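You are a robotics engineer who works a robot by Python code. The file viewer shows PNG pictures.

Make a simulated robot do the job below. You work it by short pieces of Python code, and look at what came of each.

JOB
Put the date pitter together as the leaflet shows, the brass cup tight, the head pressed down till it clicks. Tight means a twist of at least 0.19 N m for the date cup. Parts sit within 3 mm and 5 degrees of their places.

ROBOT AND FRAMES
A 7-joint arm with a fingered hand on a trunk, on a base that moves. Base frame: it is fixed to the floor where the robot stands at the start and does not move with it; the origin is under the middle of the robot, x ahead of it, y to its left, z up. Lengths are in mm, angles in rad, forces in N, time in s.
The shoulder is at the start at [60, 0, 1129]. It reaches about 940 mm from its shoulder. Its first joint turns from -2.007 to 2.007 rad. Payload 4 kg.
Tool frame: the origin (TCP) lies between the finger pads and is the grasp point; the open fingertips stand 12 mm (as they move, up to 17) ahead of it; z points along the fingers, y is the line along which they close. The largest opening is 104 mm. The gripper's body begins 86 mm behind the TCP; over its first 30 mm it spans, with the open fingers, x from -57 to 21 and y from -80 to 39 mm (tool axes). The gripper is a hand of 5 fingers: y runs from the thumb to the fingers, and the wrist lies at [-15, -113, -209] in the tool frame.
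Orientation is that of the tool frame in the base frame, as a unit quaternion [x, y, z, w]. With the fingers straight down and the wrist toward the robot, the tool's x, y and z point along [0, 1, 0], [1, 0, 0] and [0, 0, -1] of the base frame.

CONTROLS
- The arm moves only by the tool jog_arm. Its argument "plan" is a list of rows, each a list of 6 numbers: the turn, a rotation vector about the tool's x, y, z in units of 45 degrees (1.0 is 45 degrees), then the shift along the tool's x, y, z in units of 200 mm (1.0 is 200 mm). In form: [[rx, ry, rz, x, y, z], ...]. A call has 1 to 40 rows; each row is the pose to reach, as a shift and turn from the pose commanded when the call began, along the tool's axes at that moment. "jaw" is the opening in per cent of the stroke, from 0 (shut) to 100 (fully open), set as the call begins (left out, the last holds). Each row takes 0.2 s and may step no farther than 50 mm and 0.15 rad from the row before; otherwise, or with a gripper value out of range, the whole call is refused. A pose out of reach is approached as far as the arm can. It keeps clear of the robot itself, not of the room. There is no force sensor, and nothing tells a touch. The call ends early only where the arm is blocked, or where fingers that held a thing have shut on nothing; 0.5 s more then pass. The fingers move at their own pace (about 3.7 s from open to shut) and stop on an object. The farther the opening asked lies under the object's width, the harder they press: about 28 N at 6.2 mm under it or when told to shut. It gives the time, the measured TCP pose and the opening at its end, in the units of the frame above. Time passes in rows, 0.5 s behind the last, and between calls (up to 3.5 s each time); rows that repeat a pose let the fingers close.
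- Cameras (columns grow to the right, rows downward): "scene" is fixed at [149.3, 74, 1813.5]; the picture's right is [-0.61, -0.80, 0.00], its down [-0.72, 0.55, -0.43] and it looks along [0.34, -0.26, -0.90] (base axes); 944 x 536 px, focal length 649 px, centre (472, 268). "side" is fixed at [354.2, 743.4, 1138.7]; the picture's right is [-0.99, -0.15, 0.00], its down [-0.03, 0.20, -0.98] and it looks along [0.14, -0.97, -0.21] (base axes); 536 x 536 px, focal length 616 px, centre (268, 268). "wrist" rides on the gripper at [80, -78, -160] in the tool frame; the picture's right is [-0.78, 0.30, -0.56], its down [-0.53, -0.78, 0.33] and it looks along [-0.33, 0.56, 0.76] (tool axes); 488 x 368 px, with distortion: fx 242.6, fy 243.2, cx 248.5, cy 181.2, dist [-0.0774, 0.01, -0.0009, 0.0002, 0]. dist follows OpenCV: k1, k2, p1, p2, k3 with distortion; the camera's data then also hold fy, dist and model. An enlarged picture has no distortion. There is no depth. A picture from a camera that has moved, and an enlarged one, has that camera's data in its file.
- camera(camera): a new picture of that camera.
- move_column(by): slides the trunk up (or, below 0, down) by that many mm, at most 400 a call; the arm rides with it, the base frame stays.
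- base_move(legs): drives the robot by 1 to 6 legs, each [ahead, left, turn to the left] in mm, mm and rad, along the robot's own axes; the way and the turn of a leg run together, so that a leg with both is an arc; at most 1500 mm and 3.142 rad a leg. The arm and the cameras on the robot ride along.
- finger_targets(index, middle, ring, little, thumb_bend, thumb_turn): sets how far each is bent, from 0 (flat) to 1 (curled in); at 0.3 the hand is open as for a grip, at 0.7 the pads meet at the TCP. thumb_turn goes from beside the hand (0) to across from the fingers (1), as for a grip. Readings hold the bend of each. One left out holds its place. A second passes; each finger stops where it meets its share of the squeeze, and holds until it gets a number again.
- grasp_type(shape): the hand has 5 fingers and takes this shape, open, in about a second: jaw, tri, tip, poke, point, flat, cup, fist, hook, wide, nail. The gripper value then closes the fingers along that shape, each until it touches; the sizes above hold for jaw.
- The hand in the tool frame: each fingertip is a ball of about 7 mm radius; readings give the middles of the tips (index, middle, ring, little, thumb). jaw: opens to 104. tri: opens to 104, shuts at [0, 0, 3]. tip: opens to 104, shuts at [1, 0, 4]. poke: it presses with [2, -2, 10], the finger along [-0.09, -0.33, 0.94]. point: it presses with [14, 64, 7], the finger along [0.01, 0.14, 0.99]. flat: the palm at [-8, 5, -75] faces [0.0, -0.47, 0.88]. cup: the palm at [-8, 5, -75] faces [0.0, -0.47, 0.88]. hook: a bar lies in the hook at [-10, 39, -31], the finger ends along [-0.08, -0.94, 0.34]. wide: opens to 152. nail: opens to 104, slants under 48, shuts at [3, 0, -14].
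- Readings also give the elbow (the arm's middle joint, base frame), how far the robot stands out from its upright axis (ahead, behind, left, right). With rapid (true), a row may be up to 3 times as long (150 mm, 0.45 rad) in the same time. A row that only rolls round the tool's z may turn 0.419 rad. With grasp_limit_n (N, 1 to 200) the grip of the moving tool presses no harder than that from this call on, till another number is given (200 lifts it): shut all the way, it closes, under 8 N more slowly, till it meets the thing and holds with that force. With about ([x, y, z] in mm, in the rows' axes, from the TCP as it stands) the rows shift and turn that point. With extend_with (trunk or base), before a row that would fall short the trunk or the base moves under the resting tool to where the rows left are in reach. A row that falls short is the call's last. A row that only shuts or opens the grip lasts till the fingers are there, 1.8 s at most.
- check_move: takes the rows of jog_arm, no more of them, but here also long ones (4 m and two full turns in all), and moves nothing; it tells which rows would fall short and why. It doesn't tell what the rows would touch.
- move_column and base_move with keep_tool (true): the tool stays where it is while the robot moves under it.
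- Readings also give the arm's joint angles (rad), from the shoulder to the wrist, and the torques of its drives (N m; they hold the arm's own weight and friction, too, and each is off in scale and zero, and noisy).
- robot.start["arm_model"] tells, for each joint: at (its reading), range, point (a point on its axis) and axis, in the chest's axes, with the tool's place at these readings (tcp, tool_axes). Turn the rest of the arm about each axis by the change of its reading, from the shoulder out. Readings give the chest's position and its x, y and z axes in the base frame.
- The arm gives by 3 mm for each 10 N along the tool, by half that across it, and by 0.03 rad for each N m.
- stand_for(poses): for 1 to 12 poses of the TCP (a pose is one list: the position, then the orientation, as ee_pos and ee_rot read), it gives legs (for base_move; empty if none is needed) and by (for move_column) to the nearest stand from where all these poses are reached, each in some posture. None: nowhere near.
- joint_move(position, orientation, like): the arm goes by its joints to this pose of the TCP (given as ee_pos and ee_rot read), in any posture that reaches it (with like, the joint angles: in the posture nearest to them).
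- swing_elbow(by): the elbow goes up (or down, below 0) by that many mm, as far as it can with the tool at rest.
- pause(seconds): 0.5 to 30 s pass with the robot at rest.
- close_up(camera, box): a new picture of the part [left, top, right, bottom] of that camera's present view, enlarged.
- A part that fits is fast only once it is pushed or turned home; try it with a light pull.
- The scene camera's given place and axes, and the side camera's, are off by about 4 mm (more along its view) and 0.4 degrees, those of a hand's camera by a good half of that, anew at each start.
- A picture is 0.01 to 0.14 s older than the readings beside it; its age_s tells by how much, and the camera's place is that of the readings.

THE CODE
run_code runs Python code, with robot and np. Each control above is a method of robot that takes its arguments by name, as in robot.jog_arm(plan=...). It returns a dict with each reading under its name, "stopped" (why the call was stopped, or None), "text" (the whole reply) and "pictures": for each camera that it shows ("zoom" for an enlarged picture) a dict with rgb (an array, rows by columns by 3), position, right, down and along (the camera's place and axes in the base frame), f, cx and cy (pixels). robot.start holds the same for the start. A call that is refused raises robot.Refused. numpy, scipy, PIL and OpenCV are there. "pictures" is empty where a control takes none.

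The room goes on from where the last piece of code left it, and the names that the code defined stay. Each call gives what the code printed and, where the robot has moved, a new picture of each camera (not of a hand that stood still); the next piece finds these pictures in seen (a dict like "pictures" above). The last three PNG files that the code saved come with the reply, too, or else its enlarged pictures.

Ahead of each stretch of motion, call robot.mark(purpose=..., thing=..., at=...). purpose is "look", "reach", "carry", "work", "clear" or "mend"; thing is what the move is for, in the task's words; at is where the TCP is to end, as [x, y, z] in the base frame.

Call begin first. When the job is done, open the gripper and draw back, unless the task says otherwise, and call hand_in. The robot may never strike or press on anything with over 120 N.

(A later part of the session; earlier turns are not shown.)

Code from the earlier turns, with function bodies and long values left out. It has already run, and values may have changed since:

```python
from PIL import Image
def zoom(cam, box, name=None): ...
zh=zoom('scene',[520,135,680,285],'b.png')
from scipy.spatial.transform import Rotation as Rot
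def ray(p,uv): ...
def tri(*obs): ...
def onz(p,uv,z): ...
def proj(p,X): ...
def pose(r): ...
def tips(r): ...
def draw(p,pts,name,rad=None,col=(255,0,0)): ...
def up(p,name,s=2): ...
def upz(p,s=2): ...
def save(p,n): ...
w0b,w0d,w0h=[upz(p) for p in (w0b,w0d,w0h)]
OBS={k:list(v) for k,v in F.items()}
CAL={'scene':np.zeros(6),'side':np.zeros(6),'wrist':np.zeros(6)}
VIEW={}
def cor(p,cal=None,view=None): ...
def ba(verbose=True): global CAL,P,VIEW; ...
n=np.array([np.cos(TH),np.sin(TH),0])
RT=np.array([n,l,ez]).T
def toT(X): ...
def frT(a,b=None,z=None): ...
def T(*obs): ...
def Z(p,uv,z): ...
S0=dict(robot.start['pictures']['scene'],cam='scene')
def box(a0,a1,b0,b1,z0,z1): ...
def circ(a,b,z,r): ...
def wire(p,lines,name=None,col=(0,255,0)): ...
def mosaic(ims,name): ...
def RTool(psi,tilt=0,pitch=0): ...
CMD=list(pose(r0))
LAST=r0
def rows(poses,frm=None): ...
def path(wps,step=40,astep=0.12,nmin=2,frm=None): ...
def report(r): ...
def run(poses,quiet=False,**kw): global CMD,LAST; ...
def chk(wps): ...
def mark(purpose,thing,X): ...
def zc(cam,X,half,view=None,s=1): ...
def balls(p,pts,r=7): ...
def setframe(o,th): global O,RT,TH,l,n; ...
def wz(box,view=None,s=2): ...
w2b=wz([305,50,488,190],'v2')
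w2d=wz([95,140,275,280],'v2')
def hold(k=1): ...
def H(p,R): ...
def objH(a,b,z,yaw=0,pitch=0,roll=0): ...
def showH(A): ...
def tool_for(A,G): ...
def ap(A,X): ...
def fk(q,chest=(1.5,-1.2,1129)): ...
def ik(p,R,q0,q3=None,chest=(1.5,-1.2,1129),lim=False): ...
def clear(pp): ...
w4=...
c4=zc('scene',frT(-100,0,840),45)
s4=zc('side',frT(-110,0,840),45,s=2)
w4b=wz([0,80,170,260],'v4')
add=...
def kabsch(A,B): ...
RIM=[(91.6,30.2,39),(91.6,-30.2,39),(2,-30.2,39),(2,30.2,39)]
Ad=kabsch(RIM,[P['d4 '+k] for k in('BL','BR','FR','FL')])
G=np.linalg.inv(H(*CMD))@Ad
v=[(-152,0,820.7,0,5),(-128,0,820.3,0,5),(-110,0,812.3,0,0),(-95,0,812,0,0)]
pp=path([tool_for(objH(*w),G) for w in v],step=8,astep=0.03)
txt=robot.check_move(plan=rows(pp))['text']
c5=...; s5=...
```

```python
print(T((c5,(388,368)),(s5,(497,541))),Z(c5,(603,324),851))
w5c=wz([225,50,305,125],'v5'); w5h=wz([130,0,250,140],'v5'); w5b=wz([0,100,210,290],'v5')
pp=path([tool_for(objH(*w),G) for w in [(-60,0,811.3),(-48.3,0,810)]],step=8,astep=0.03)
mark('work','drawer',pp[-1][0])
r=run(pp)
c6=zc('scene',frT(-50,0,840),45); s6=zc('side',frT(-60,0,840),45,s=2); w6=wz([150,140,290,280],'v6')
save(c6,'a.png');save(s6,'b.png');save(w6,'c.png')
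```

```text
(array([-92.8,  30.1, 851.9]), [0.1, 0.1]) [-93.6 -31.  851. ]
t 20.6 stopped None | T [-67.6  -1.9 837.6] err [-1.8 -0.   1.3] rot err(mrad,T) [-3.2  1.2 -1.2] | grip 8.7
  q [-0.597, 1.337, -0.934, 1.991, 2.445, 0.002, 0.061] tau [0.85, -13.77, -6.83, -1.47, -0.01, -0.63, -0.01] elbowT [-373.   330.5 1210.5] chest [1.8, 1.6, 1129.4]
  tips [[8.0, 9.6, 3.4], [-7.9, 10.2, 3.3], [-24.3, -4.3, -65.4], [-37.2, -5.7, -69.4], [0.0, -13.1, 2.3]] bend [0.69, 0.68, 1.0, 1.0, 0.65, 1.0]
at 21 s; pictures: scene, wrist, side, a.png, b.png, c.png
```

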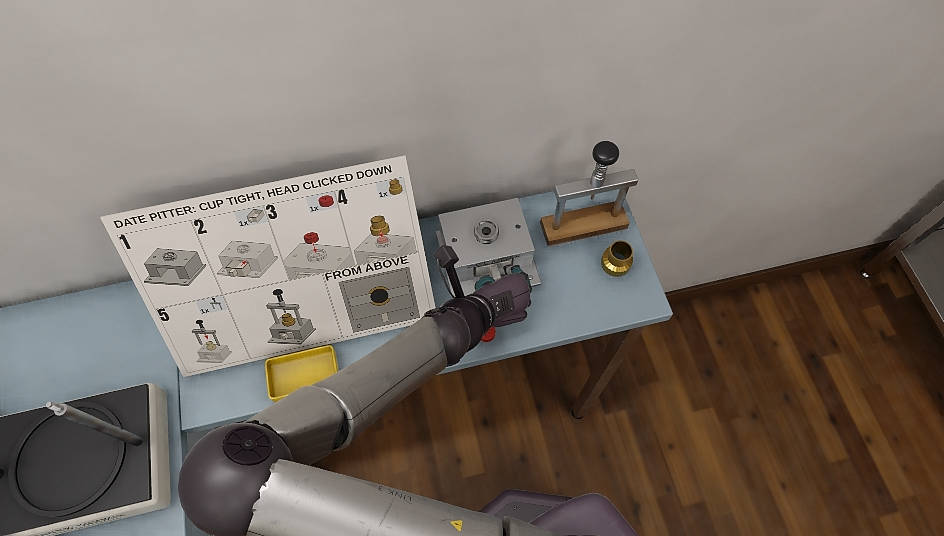

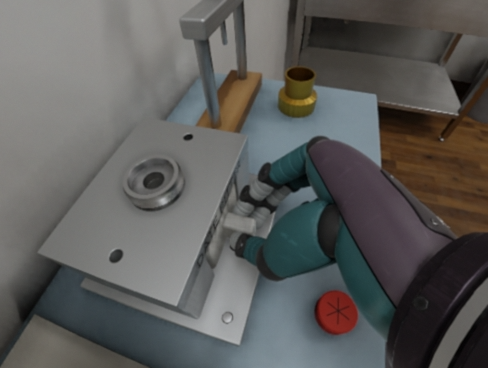

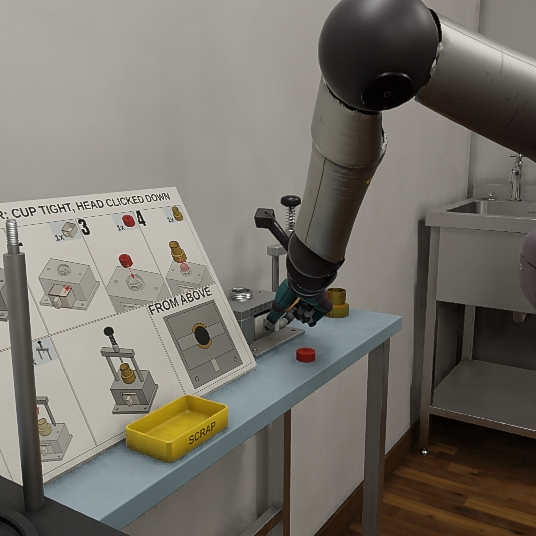

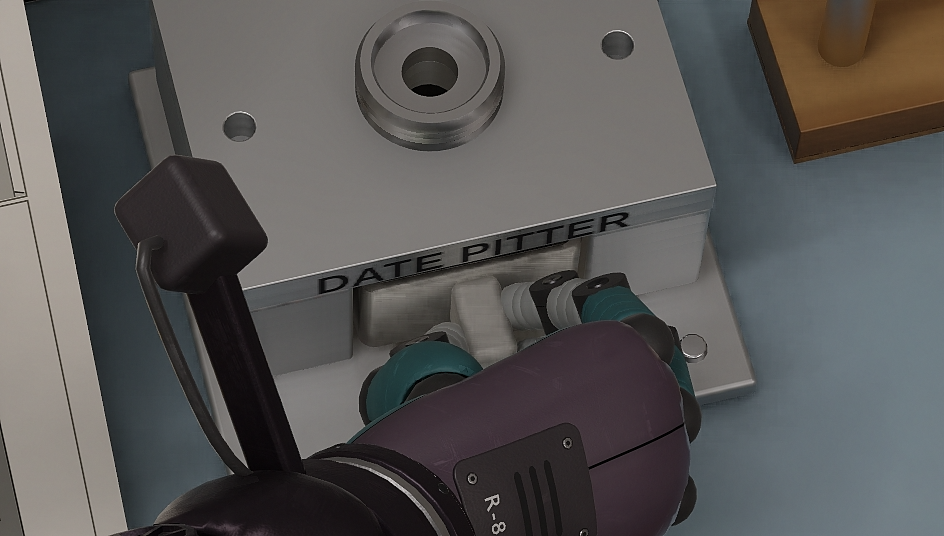

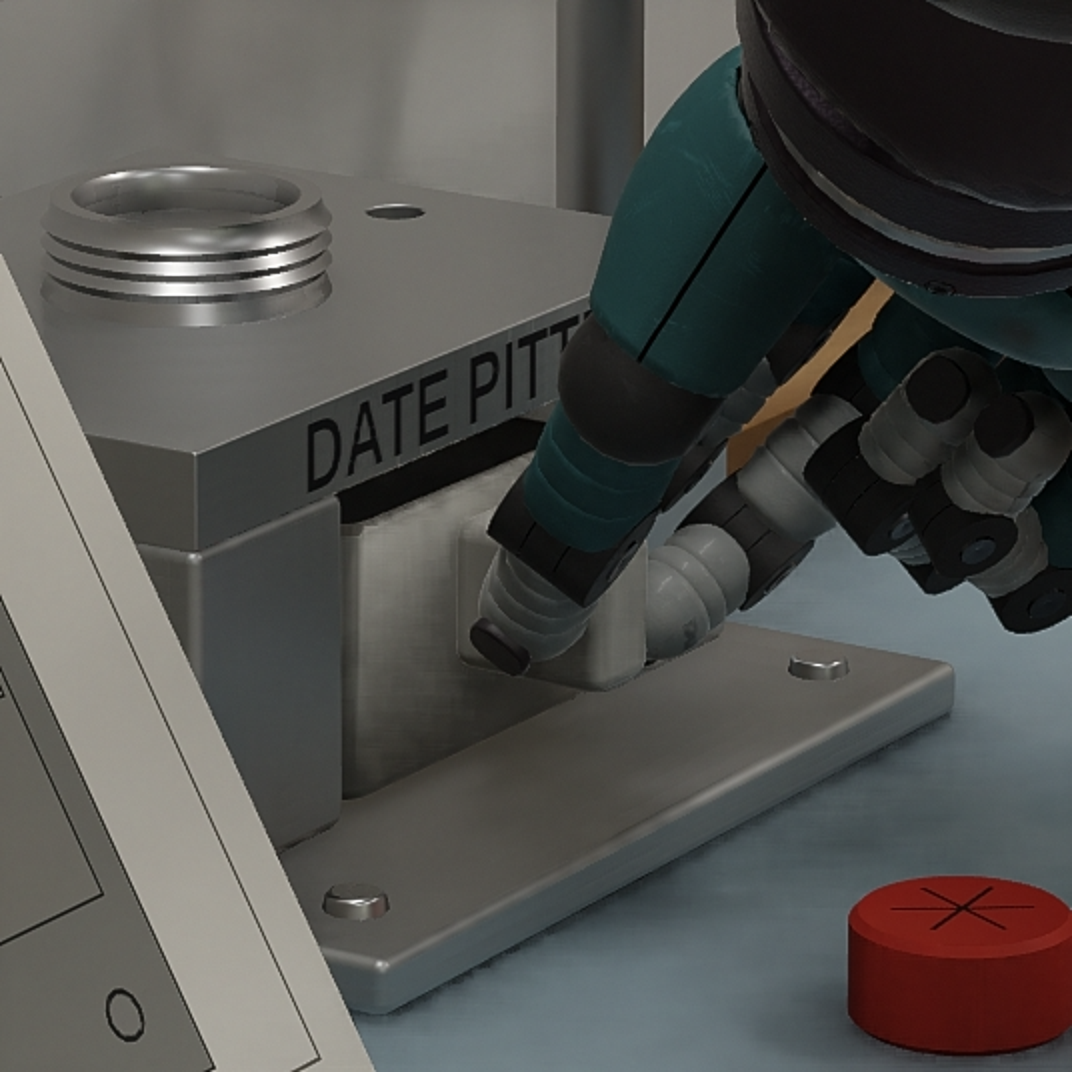

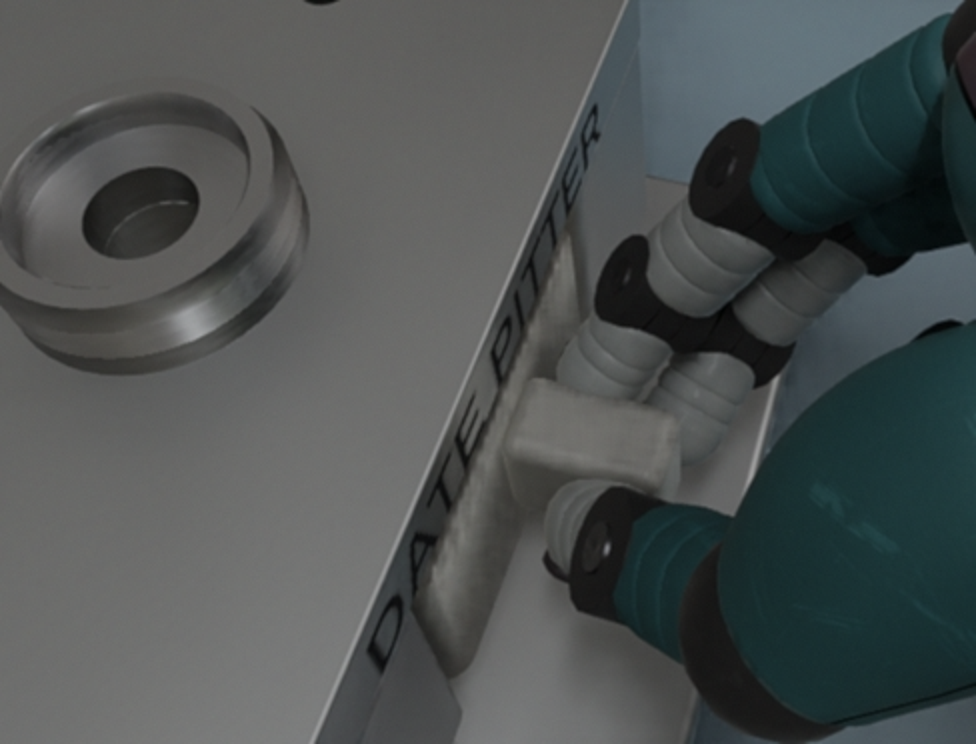

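```python
def drawerM(a,b,z): return box(a,a+3,b-32,b+32,z,z+39)+box(a-25,a,b-7,b+7,z+14.3,z+35.8)
w6c=wz([255,55,340,130],'v6'); w6h=wz([160,0,290,140],'v6'); w6b=wz([30,110,260,330],'v6')
def onb(p,uv,b):
    o,d=ray(cor(p),uv);o=toT(o);d=d@RT;return o+d*(b-o[1])/d[1]
print(onb(s6,(457,590),6.5),onb(s6,(647,620),-7),onb(s6,(353,530),30))
Image.fromarray(wire(s6,drawerM(-49,0,810))[400:850,250:750]).save('a.png'); save(w6c,'b.png'); save(w6h,'c.png'); save(w6b,'d.png')
```

```text
[-50.6   6.5 835.3] [-73.6  -7.  831.3] [-48.6  30.  849.6]
at 21 s; pictures: b.png, c.png, d.png
```

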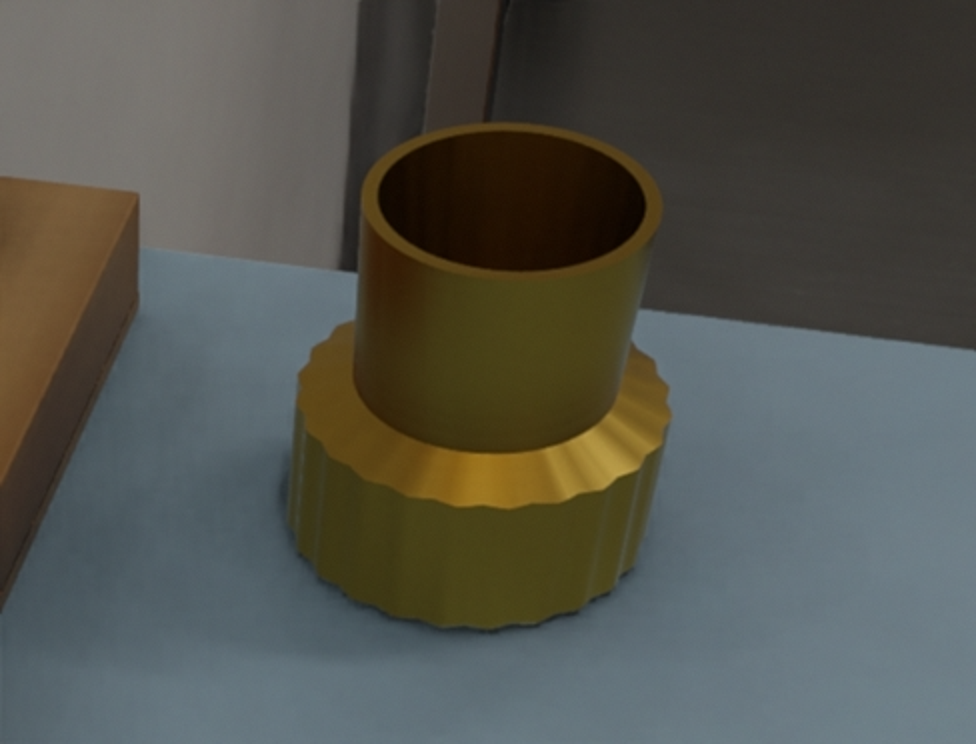

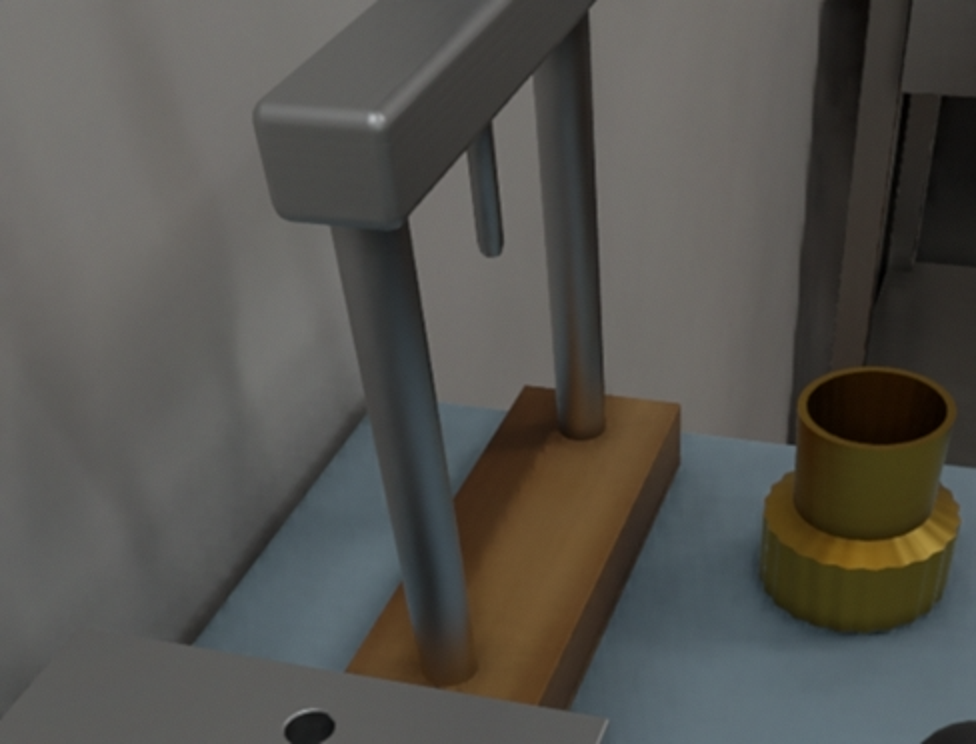

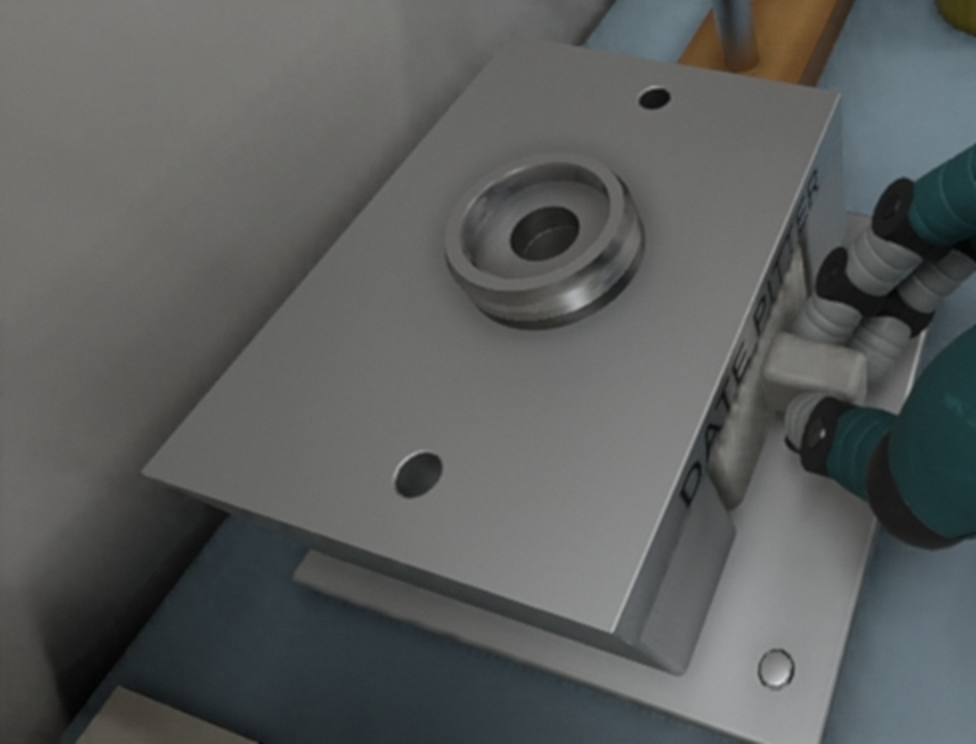

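View /workdir/runs/start0/a.png

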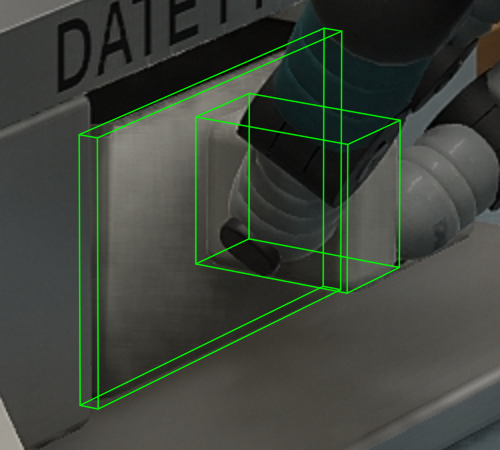

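```python
r=run(path([(CMD[0]+2.2*n,CMD[1])],step=2))
s7=zc('side',frT(-60,0,840),45,s=2)
mosaic([wire(s6,drawerM(-49,0,810))[400:850,250:750],wire(s7,drawerM(-49,0,810))[400:850,250:750]],'a.png')
add={'hole L':[(w6b,(418,474))],'hole R':[(w6b,(654,98)),(w6h,(309,726))],'base top front L':[(w6b,(614,631))],'base top front R':[(w6b,(840,93)),(w6h,(607,719))],'base top back L':[(w6b,(142,472))],'screw L':[(w6b,(777,668))],'cup top':[(w6c,(512,200))],'wood R front top':[(w6c,(138,194))],'boss top':[(w6b,(535,222))],'punch tip':[(w6h,(491,251))]}
for k,v in add.items(): OBS[k]+=v
OBS['boss floor']=[(w6b,(545,234)),(c6,(430,72)),(w4b,(285,289)),(w0b,(606,273))]
ba(False)
for c,v in {**CAL,**VIEW}.items(): print(c,np.degrees(v[:3]).round(2).tolist(),v[3:])
for k in ['hole L','hole R','boss top','boss floor','cup top','red top','punch tip','knob']: print(k,toT(P[k]),tri(*[(cor(p),uv) for p,uv in OBS[k]])[1])
```

```text
t 21.3 stopped None | T [-67.   -2.3 838.8] err [-3.4 -0.4  2.5] rot err(mrad,T) [-1.1  3.5 -2.5] | grip 8.7
  q [-0.592, 1.33, -0.93, 1.988, 2.44, -0.005, 0.058] tau [1.27, -15.24, -7.77, -3.36, 0.11, -0.64, 0.13] elbowT [-371.6  329.8 1211. ] chest [1.3, 1.9, 1129.4]
  tips [[7.9, 9.1, 3.2], [-7.9, 10.2, 3.3], [-24.3, -4.3, -65.4], [-37.2, -5.7, -69.4], [0.3, -14.1, 3.4]] bend [0.69, 0.69, 1.0, 1.0, 0.65, 1.0]
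scene [0.17, -0.07, 0.2] [ 1.9 -1.9 -8.3]
side [0.15, -0.06, -0.1] [2.2 1.2 1.8]
wrist [-0.11, -0.2, -0.08] [-1.2  0.3 -0.6]
v0 [-0.09, -0.04, -0.05] [0.3 0.1 0.1]
v1 [0.03, 0.01, -0.06] [-0.1 -0.1  0.1]
v2 [-0.03, -0.04, 0.05] [ 0.2  0.3 -0.6]
v4 [0.04, -0.01, 0.03] [-0.4 -0.1  0.5]
v6 [0.0, -0.01, -0.01] [-0.1 -0.1 -0.2]
hole L [ -0.   55.  870.3] [0.1, 0.1, 0.1, 0.1, 0.1, 0.1]
hole R [ -0.1 -55.  870.4] [0.2, 0.3, 0.3, 0.1, 0.1, 0.3, 0.2, 0.2]
boss top [ -0.4   0.2 884.4] [0.6, 0.8, 0.9, 0.4, 0.3, 0.4, 1.1]
boss floor [ -0.2   0.2 878.4] [0.1, 0.1, 0.1, 0.0]
cup top [ -76.5 -215.1  850.5] [0.7, 0.1, 0.4, 0.3]
red top [-148.4   36.8  815.9] [0.2, 0.1, 0.1, 0.0]
punch tip [   9.7 -184.6  892.6] [0.6, 0.1, 0.7, 0.1]
knob [   9.6 -184.5 1021. ] [0.1, 0.3, 0.2]
at 21 s; pictures: scene, wrist, side, a.png
```

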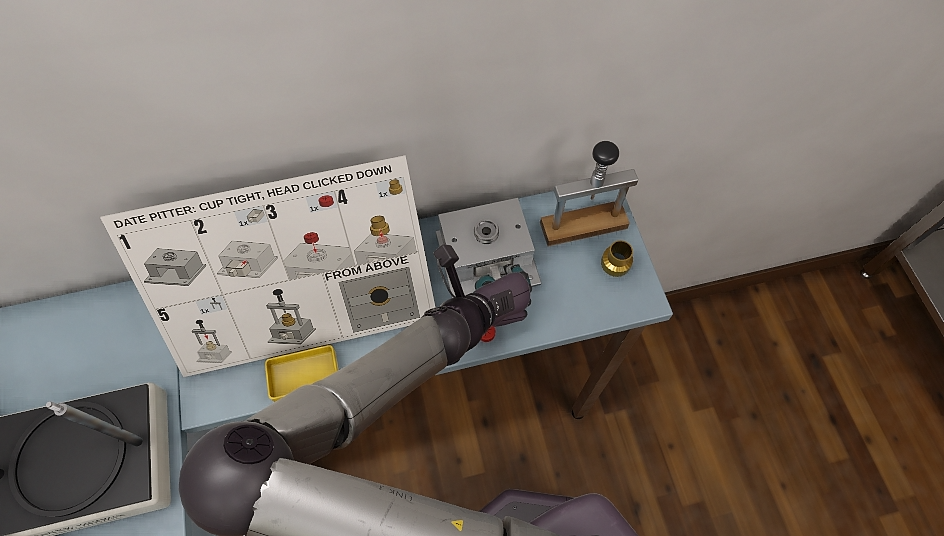

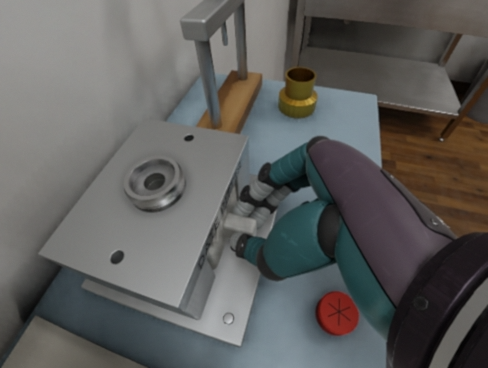

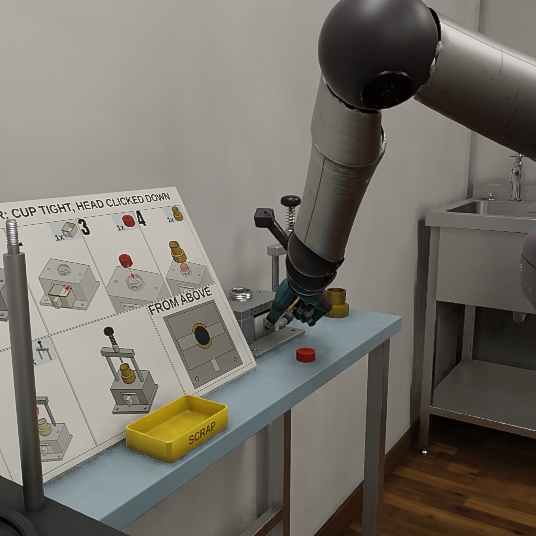

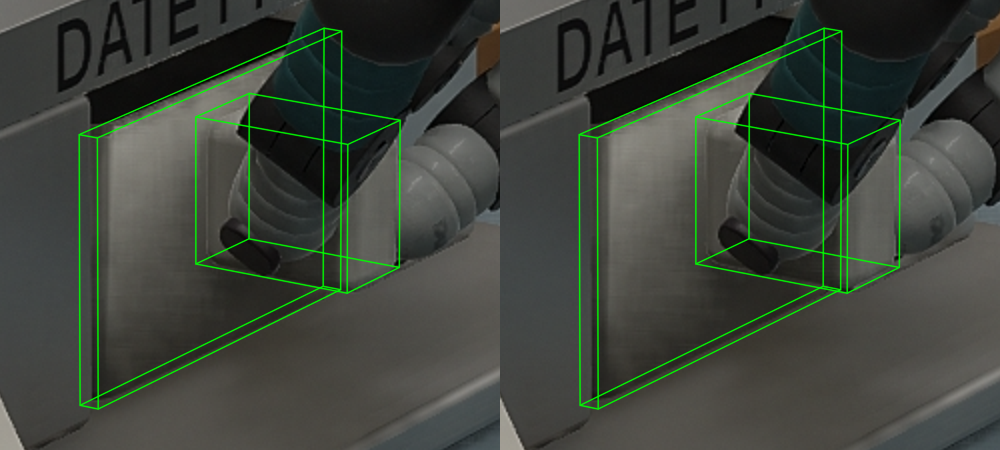

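```python
CMD[0]=CMD[0]+RT@np.array([-0.7,0,1.5])
print(toT(CMD[0]))
pp=path([(frT(-84,-2,857),CMD[1]),(frT(-125,14,880),RTool(-55,10)),(frT(-148.4,36.5,846),RTool(0,0))],step=20,astep=0.12)
rest=[(frT(-148.4,36.5,815),RTool(0)),(frT(-120,30,915),RTool(8)),(frT(0,0,915),RTool(35)),(frT(0,0,895),RTool(35)),(frT(-30,-60,930),RTool(50)),(frT(-76,-215,880),RTool(60))]
print(len(pp),robot.check_move(plan=rows(pp+rest))['text'])
def sim(pp,k=4):
    q=np.array(LAST['joint angles'])
    for i,(p_,R_) in enumerate(pp):
        q,c=ik(p_,R_,q,lim=True)
        if i%k==0 or i==len(pp)-1: print('    ',i,q.round(2).tolist(),'elb',toT(fk(q)[1][3]),'wr',toT(fk(q)[1][5]),round(c,5))
sim(pp+rest,2)
```

```text
[-64.3  -1.8 837.8]
21 every row is in reach
fingertips at the last pose, as now bent (base frame): [[396.0, -417.0, 877.0], [407.0, -429.0, 877.0], [405.0, -452.0, 945.0], [411.0, -462.0, 950.0], [383.0, -437.0, 877.0]]
     0 [-0.6, 1.33, -0.93, 1.99, 2.44, -0.0, 0.06] elb [-372.3  331.3 1213.1] wr [-204.3  115.8  994.2] 0.0
     2 [-0.63, 1.29, -0.96, 2.05, 2.44, 0.01, 0.05] elb [-384.5  335.1 1224.5] wr [-218.3  115.7 1008.3] 0.0
     4 [-0.65, 1.25, -1.01, 2.13, 2.34, 0.11, -0.05] elb [-393.   335.  1238.6] wr [-232.6  103.5 1030.6] 0.0
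     6 [-0.65, 1.19, -1.06, 2.17, 2.19, 0.21, -0.19] elb [-395.7  328.3 1258.2] wr [-238.8   91.1 1054. ] 0.0
     8 [-0.63, 1.12, -1.08, 2.18, 2.01, 0.27, -0.31] elb [-394.3  316.1 1281. ] wr [-237.1   82.3 1073.1] 0.0
     10 [-0.63, 1.13, -1.13, 2.19, 1.95, 0.38, -0.49] elb [-394.9  317.4 1279.3] wr [-236.9   74.1 1083.2] 0.0
     12 [-0.67, 1.26, -1.22, 2.24, 2.15, 0.61, -0.81] elb [-397.7  337.9 1237.7] wr [-251.4   61.2 1080.6] 0.0
     14 [-0.66, 1.35, -1.25, 2.26, 2.27, 0.81, -1.07] elb [-391.6  344.3 1206.5] wr [-260.7   47.4 1075. ] 0.0
     16 [-0.63, 1.42, -1.26, 2.27, 2.35, 0.99, -1.3] elb [-380.3  343.7 1180.4] wr [-264.2   33.6 1066.4] 0.0
     18 [-0.61, 1.47, -1.26, 2.26, 2.38, 1.11, -1.45] elb [-370.9  340.6 1162.7] wr [-263.    24.4 1058.3] 0.0
     20 [-0.6, 1.49, -1.25, 2.25, 2.39, 1.14, -1.5] elb [-367.8  339.3 1156.7] wr [-261.8   21.5 1055.2] 0.0
     22 [-0.53, 1.4, -1.46, 2.17, 2.15, 1.29, -1.51] elb [-349.6  321.9 1189.5] wr [-230.2   -0.7 1124.2] 0.0
     24 [-0.13, 1.47, -1.4, 1.61, 2.12, 1.49, -1.75] elb [-254.4  222.9 1163.2] wr [ -84.3  -77.4 1104.2] 0.0
     26 [0.49, 1.56, -1.44, 1.25, 1.98, 1.91, -2.32] elb [-204.2   16.3 1132.2] wr [-119.8 -320.8 1089.1] 0.0
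at 21 s; pictures: scene, wrist, side
```

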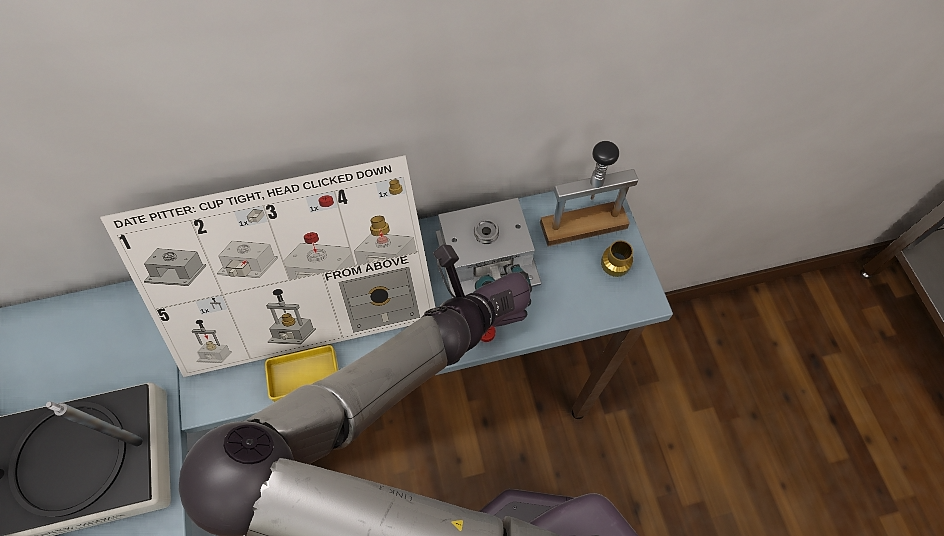

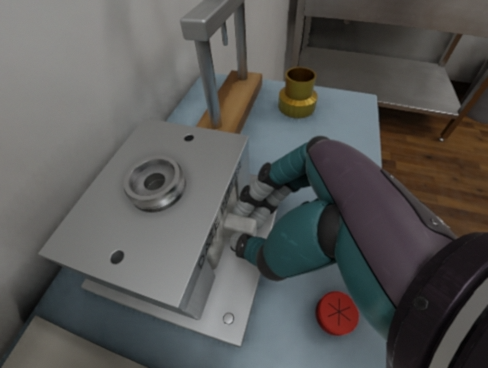

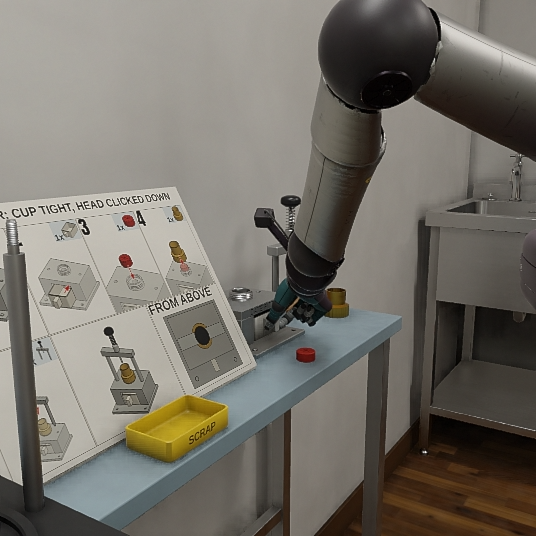

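```python
mark('clear','drawer',frT(-84,-2,857))
p0,R0=CMD
ease=[(p0-n*0.6*(i+1),R0) for i in range(4)]
r=run(ease+path([(frT(-84,-2,857),R0)],step=12,frm=ease[-1]),jaw=46)
mark('reach','red membrane',frT(-148.4,36.5,815))
r=run(path([(frT(-125,14,880),RTool(-55,10)),(frT(-148.4,36.5,838),RTool(0,0))],step=20,astep=0.12))
T8=tips(r)[[0,1,4]];print(toT(T8))
s8=zc('side',frT(-120,30,830),45,s=2); wire(s8,balls(s8,T8)+drawerM(-49,0,810),'a.png')
```

```text
t 24.1 stopped None | T [-85.   -2.1 858. ] err [-1.  -0.1  1. ] rot err(mrad,T) [-0.7  1.7 -2.4] | grip 48.6
  q [-0.641, 1.29, -0.965, 2.066, 2.424, 0.017, 0.061] tau [0.6, -12.26, -6.19, 0.03, -0.04, -0.89, 0.01] elbowT [-387.6  334.2 1227. ] chest [2.0, 1.6, 1129.3]
  tips [[7.7, 31.2, 4.2], [-7.6, 30.4, 3.4], [-25.2, -7.8, -56.4], [-36.2, -8.4, -62.4], [-0.2, -31.7, 3.2]] bend [0.52, 0.52, 0.95, 0.96, 0.51, 1.0]
t 28.5 stopped None | T [-148.2   35.8  836.3] err [ 0.2 -0.7 -1.7] rot err(mrad,T) [-3.9 -2.3 -2.6] | grip 48.6
  q [-0.599, 1.525, -1.241, 2.244, 2.423, 1.15, -1.494] tau [1.1, -13.0, -6.38, 0.85, 0.71, -0.2, -0.08] elbowT [-370.5  341.4 1145.7] chest [2.0, 1.5, 1129.3]
  tips [[7.7, 31.2, 4.2], [-7.6, 30.4, 3.4], [-25.2, -7.8, -56.4], [-36.2, -8.4, -62.4], [-0.2, -31.7, 3.2]] bend [0.52, 0.52, 0.95, 0.96, 0.51, 1.0]
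[[-117.    43.4  832.1]
 [-117.8   28.1  833. ]
 [-179.9   35.7  833. ]]
at 28 s; pictures: scene, wrist, side, a.png
```

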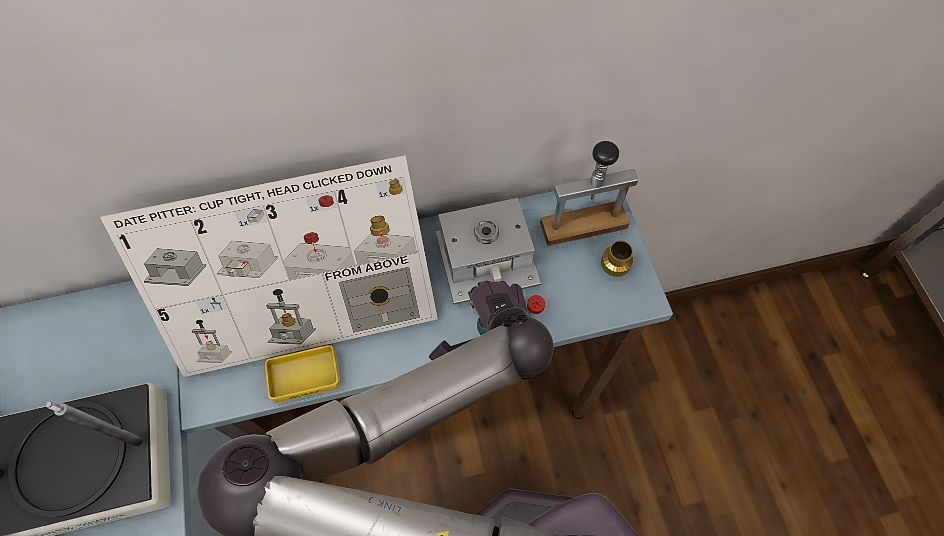

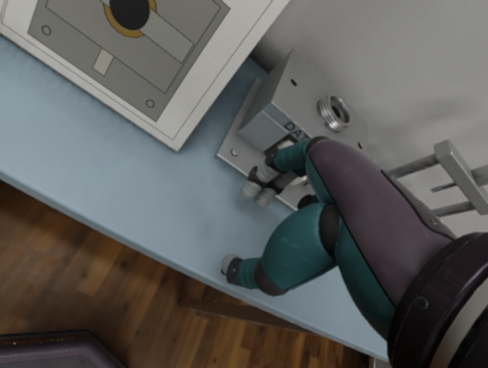

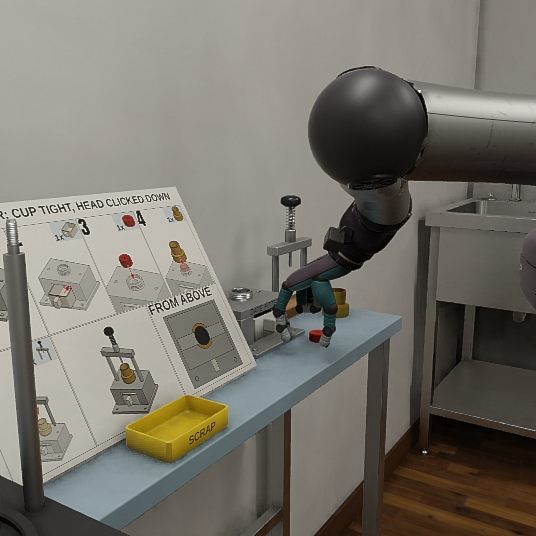

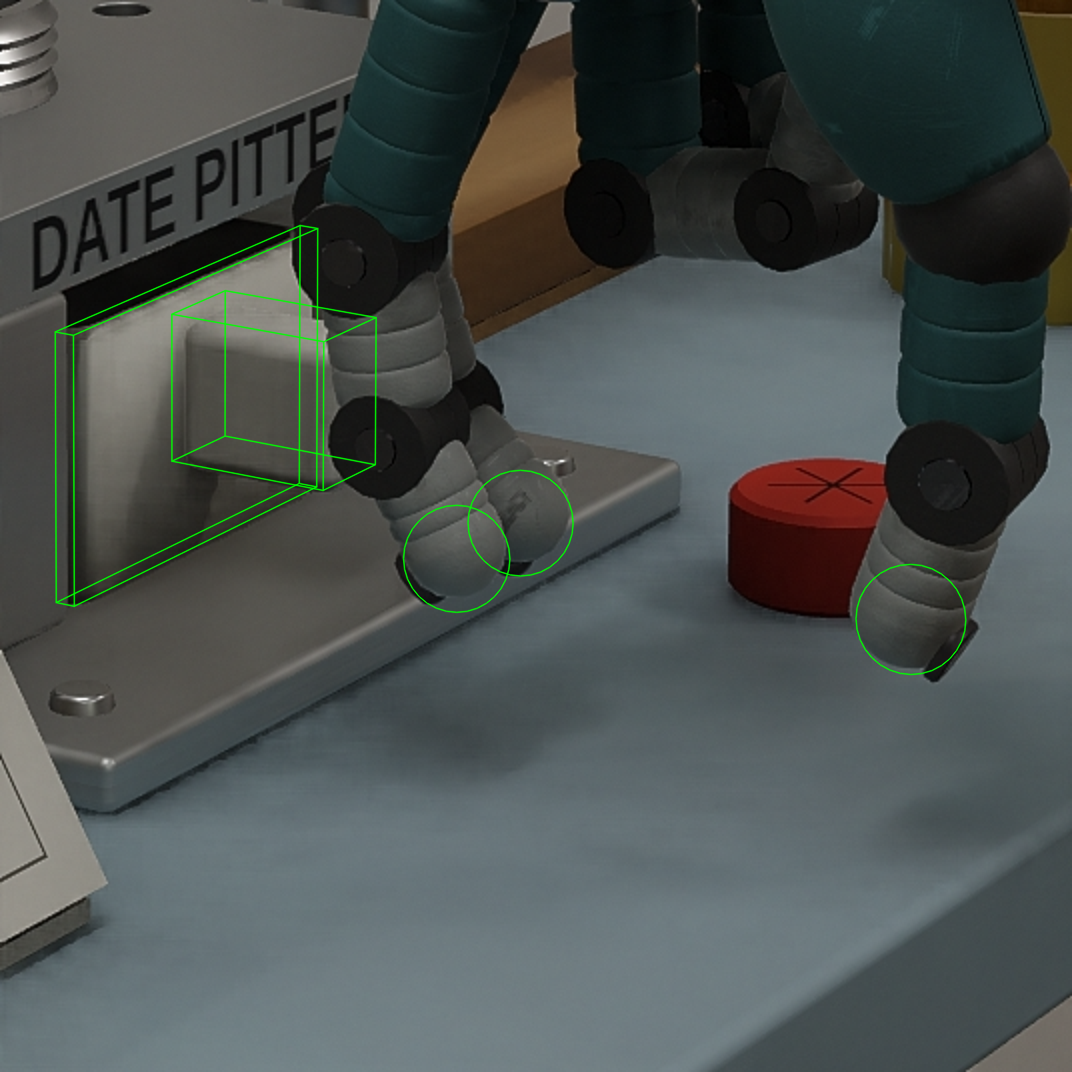

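```python
c8=zc('scene',frT(-100,-50,815),45); save(c8,'a.png')
c8h=zoom('scene',[520,135,680,285]);c8h['cam']='scene'
mosaic([c8h['rgb'][:,200:700],zh['rgb'][:,200:700]],'b.png')
d=np.abs(seen['scene']['rgb'].astype(int)-S0['rgb'].astype(int)).max(2); Image.fromarray(np.clip(d*4,0,255).astype(np.uint8)).save('c.png')
```

```text
at 28 s; pictures: a.png, b.png, c.png
```

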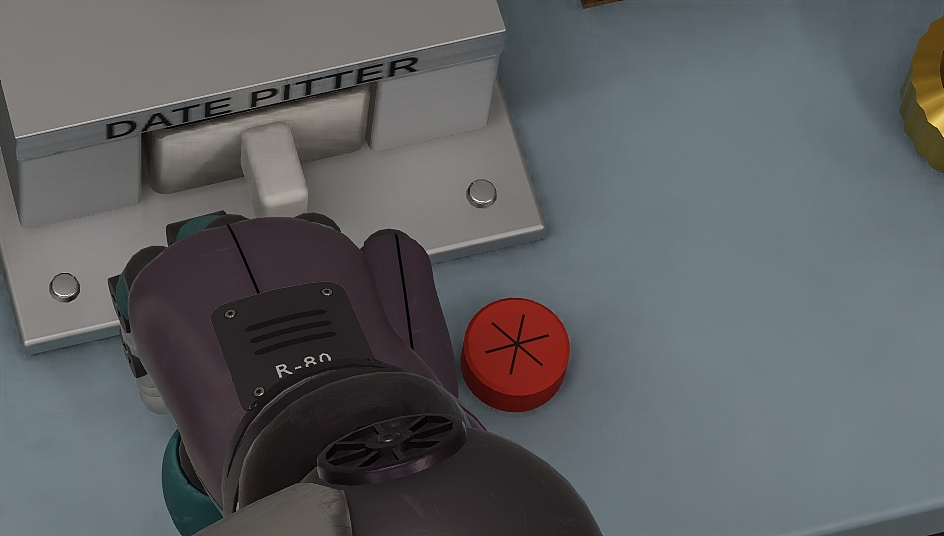

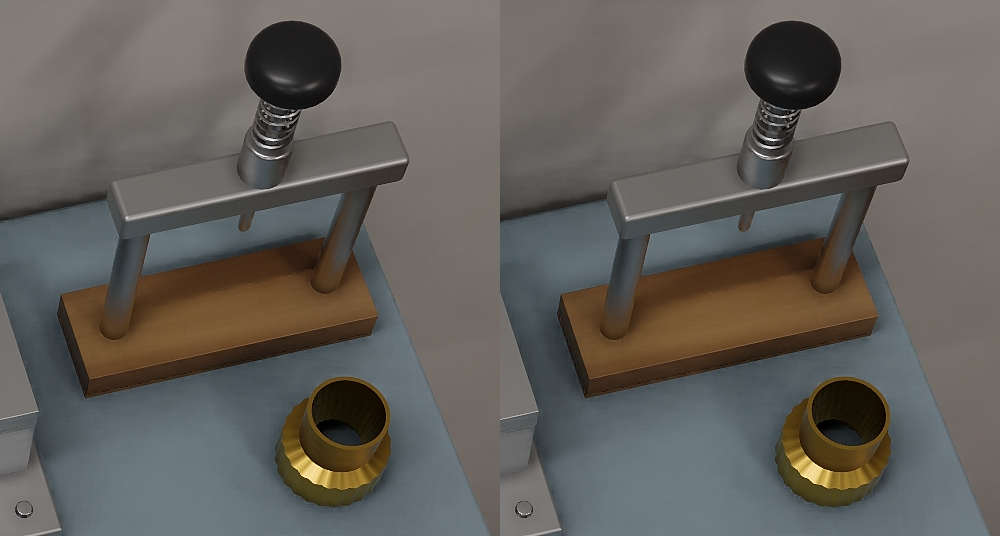

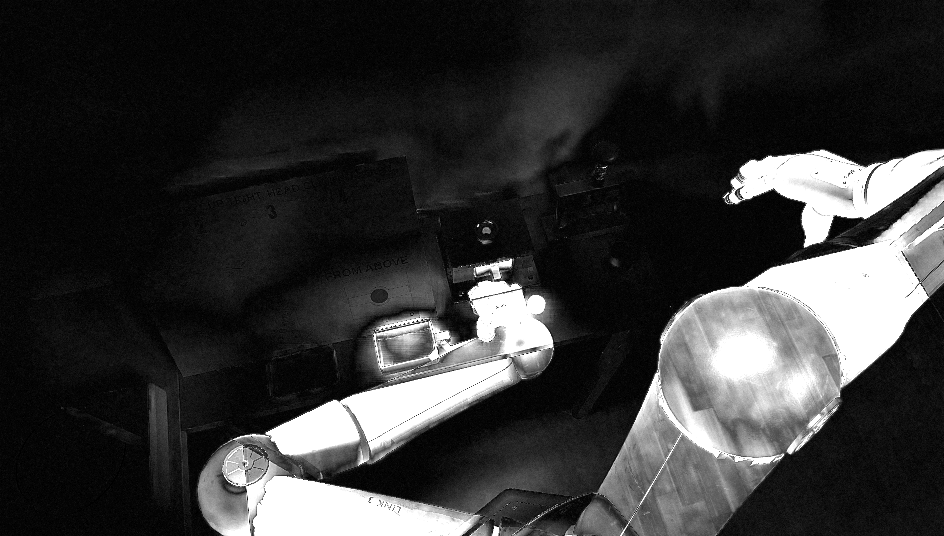

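```python
m,e=T((c8,(517,344)),(s8,(834,484)));print(m,e,Z(c8,(517,344),815.9))
m=Z(c8,(517,344),815.9)
mark('reach','red membrane',frT(m[0]-1,m[1],815.5))
r=run(path([(frT(m[0]-3,m[1]+12,837),RTool(0)),(frT(m[0]-1,m[1],830),RTool(0))],step=22),jaw=35)
T9=tips(r)[[0,1,4]];print(toT(T9))
s9=zc('side',frT(m),45,s=2); w9=wz([190,140,330,290],'v9')
wire(s9,balls(s9,T9)+circ(m[0],m[1],814.7,14.5),'a.png'); wire(w9,balls(w9,T9)+circ(m[0],m[1],814.7,14.5),'b.png')
```

```text
[-120.4  -57.1  816. ] [0.1, 0.1] [-120.3  -57.1  815.9]
t 30.1 stopped None | T [-121.1  -57.9  831. ] err [ 0.2 -0.8  1. ] rot err(mrad,T) [-1.1 -1.7 -2.6] | grip 36.6
  q [-0.267, 1.592, -1.283, 2.094, 2.407, 1.3, -1.611] tau [0.71, -13.22, -6.35, 0.7, 0.9, -0.15, -0.05] elbowT [-282.8  264.6 1124.2] chest [2.7, 1.3, 1129.4]
  tips [[8.2, 24.7, 4.0], [-9.0, 25.2, 4.2], [-25.5, -7.3, -55.0], [-37.3, -8.8, -62.0], [0.4, -25.9, 4.1]] bend [0.56, 0.56, 0.95, 0.96, 0.56, 1.0]
[[ -96.4  -49.7  827. ]
 [ -95.9  -66.9  826.9]
 [-147.   -57.4  826.9]]
at 30 s; pictures: scene, wrist, side, a.png, b.png
```

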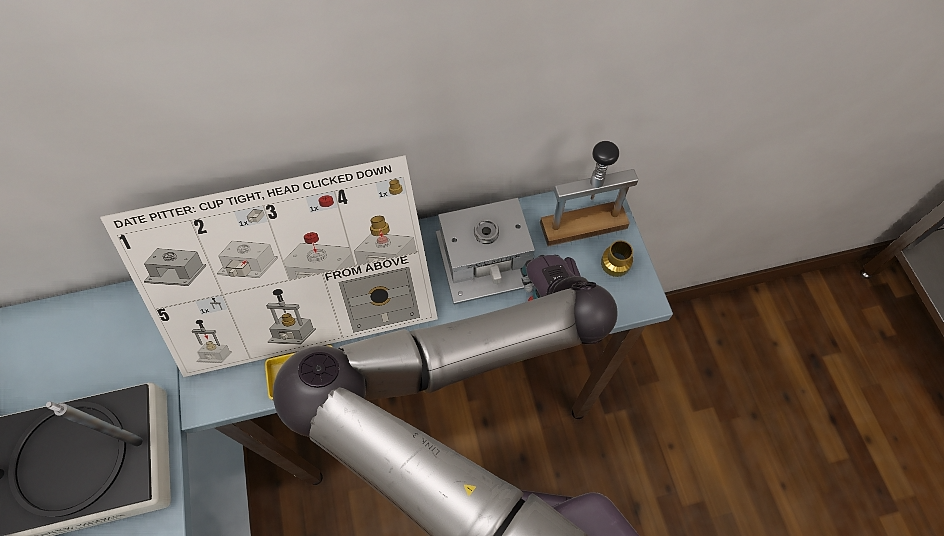

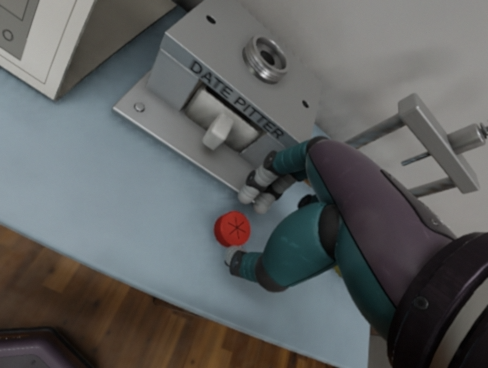

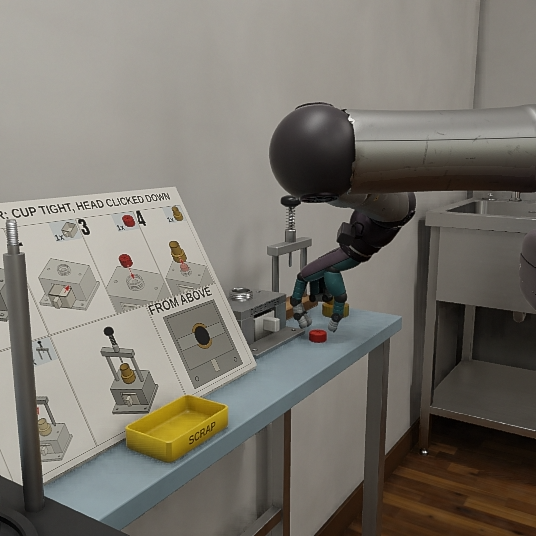

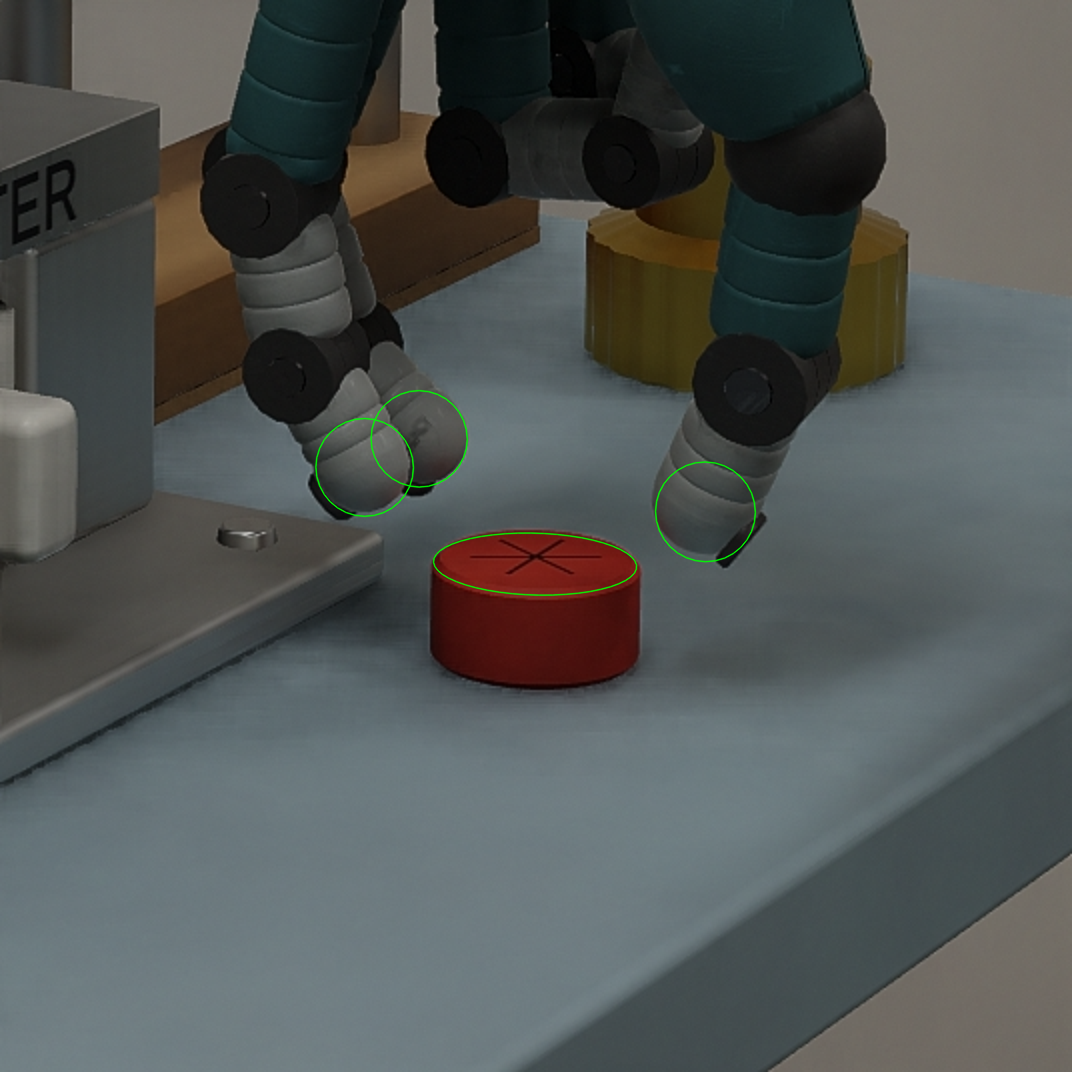

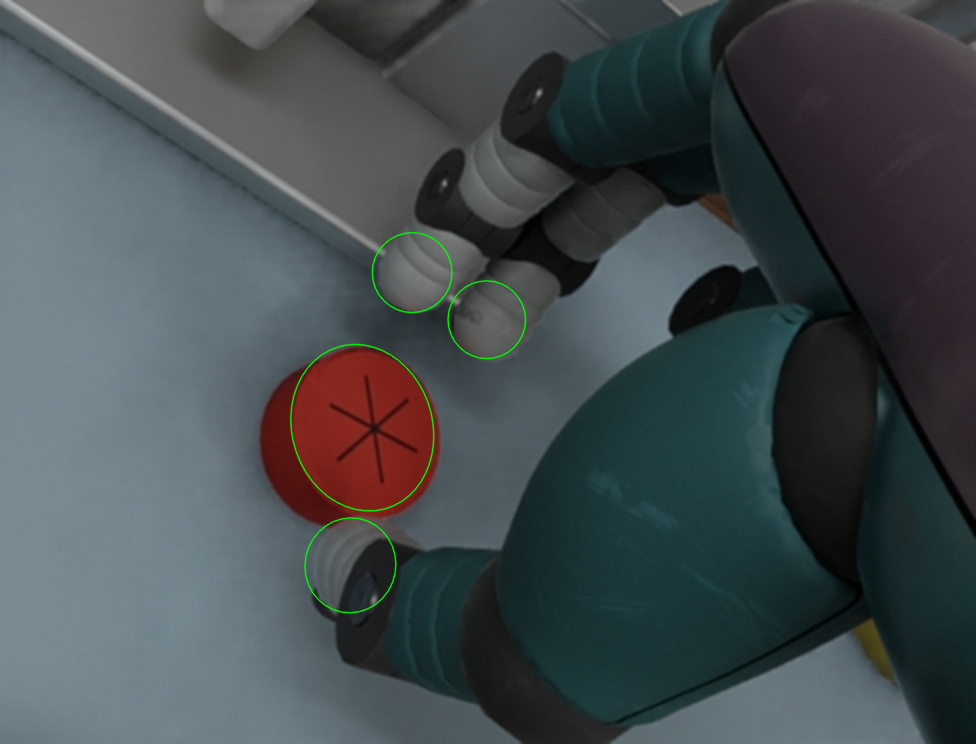

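```python
r=run(path([(frT(m[0]-0.7,m[1]+0.7,814.6),RTool(0))],step=7))
r=run(hold(1),jaw=0,grasp_limit_n=10)
T10=tips(r)[[0,1,4]];print(toT(T10))
s10=zc('side',frT(m),45,s=2); w10=wz([190,140,330,290],'v10')
Image.fromarray(s10['rgb'][300:750,250:850]).save('a.png'); save(w10,'b.png')
```

```text
t 31.2 stopped None | T [-120.7  -56.7  815.2] err [ 0.3 -0.3  0.6] rot err(mrad,T) [-1.1 -1.7 -2.6] | grip 36.6
  q [-0.267, 1.614, -1.246, 2.079, 2.445, 1.279, -1.621] tau [0.64, -12.8, -6.81, 1.05, 0.89, -0.27, -0.08] elbowT [-284.5  260.8 1113.9] chest [2.7, 1.4, 1129.4]
  tips [[8.2, 24.7, 4.0], [-9.0, 25.2, 4.2], [-25.5, -7.3, -55.0], [-37.3, -8.8, -62.0], [0.4, -25.9, 4.1]] bend [0.56, 0.56, 0.95, 0.96, 0.56, 1.0]
t 32.8 stopped None | T [-121.   -56.9  814.9] err [ 0.  -0.4  0.3] rot err(mrad,T) [-3.9 -2.3 -2.6] | grip 21.2
  q [-0.265, 1.614, -1.246, 2.079, 2.447, 1.279, -1.623] tau [0.68, -13.29, -6.45, 1.08, 0.84, -0.1, 0.02] elbowT [-284.5  260.8 1113.9] chest [2.7, 1.4, 1129.4]
  tips [[7.7, 16.7, 4.1], [-8.5, 17.0, 4.2], [-25.4, -7.0, -60.6], [-37.3, -8.5, -66.3], [-0.2, -18.7, 2.5]] bend [0.62, 0.62, 0.99, 1.0, 0.61, 1.0]
[[-104.3  -49.2  810.8]
 [-104.   -65.4  810.8]
 [-139.7  -57.   812.4]]
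at 33 s; pictures: scene, wrist, side, a.png, b.png
```

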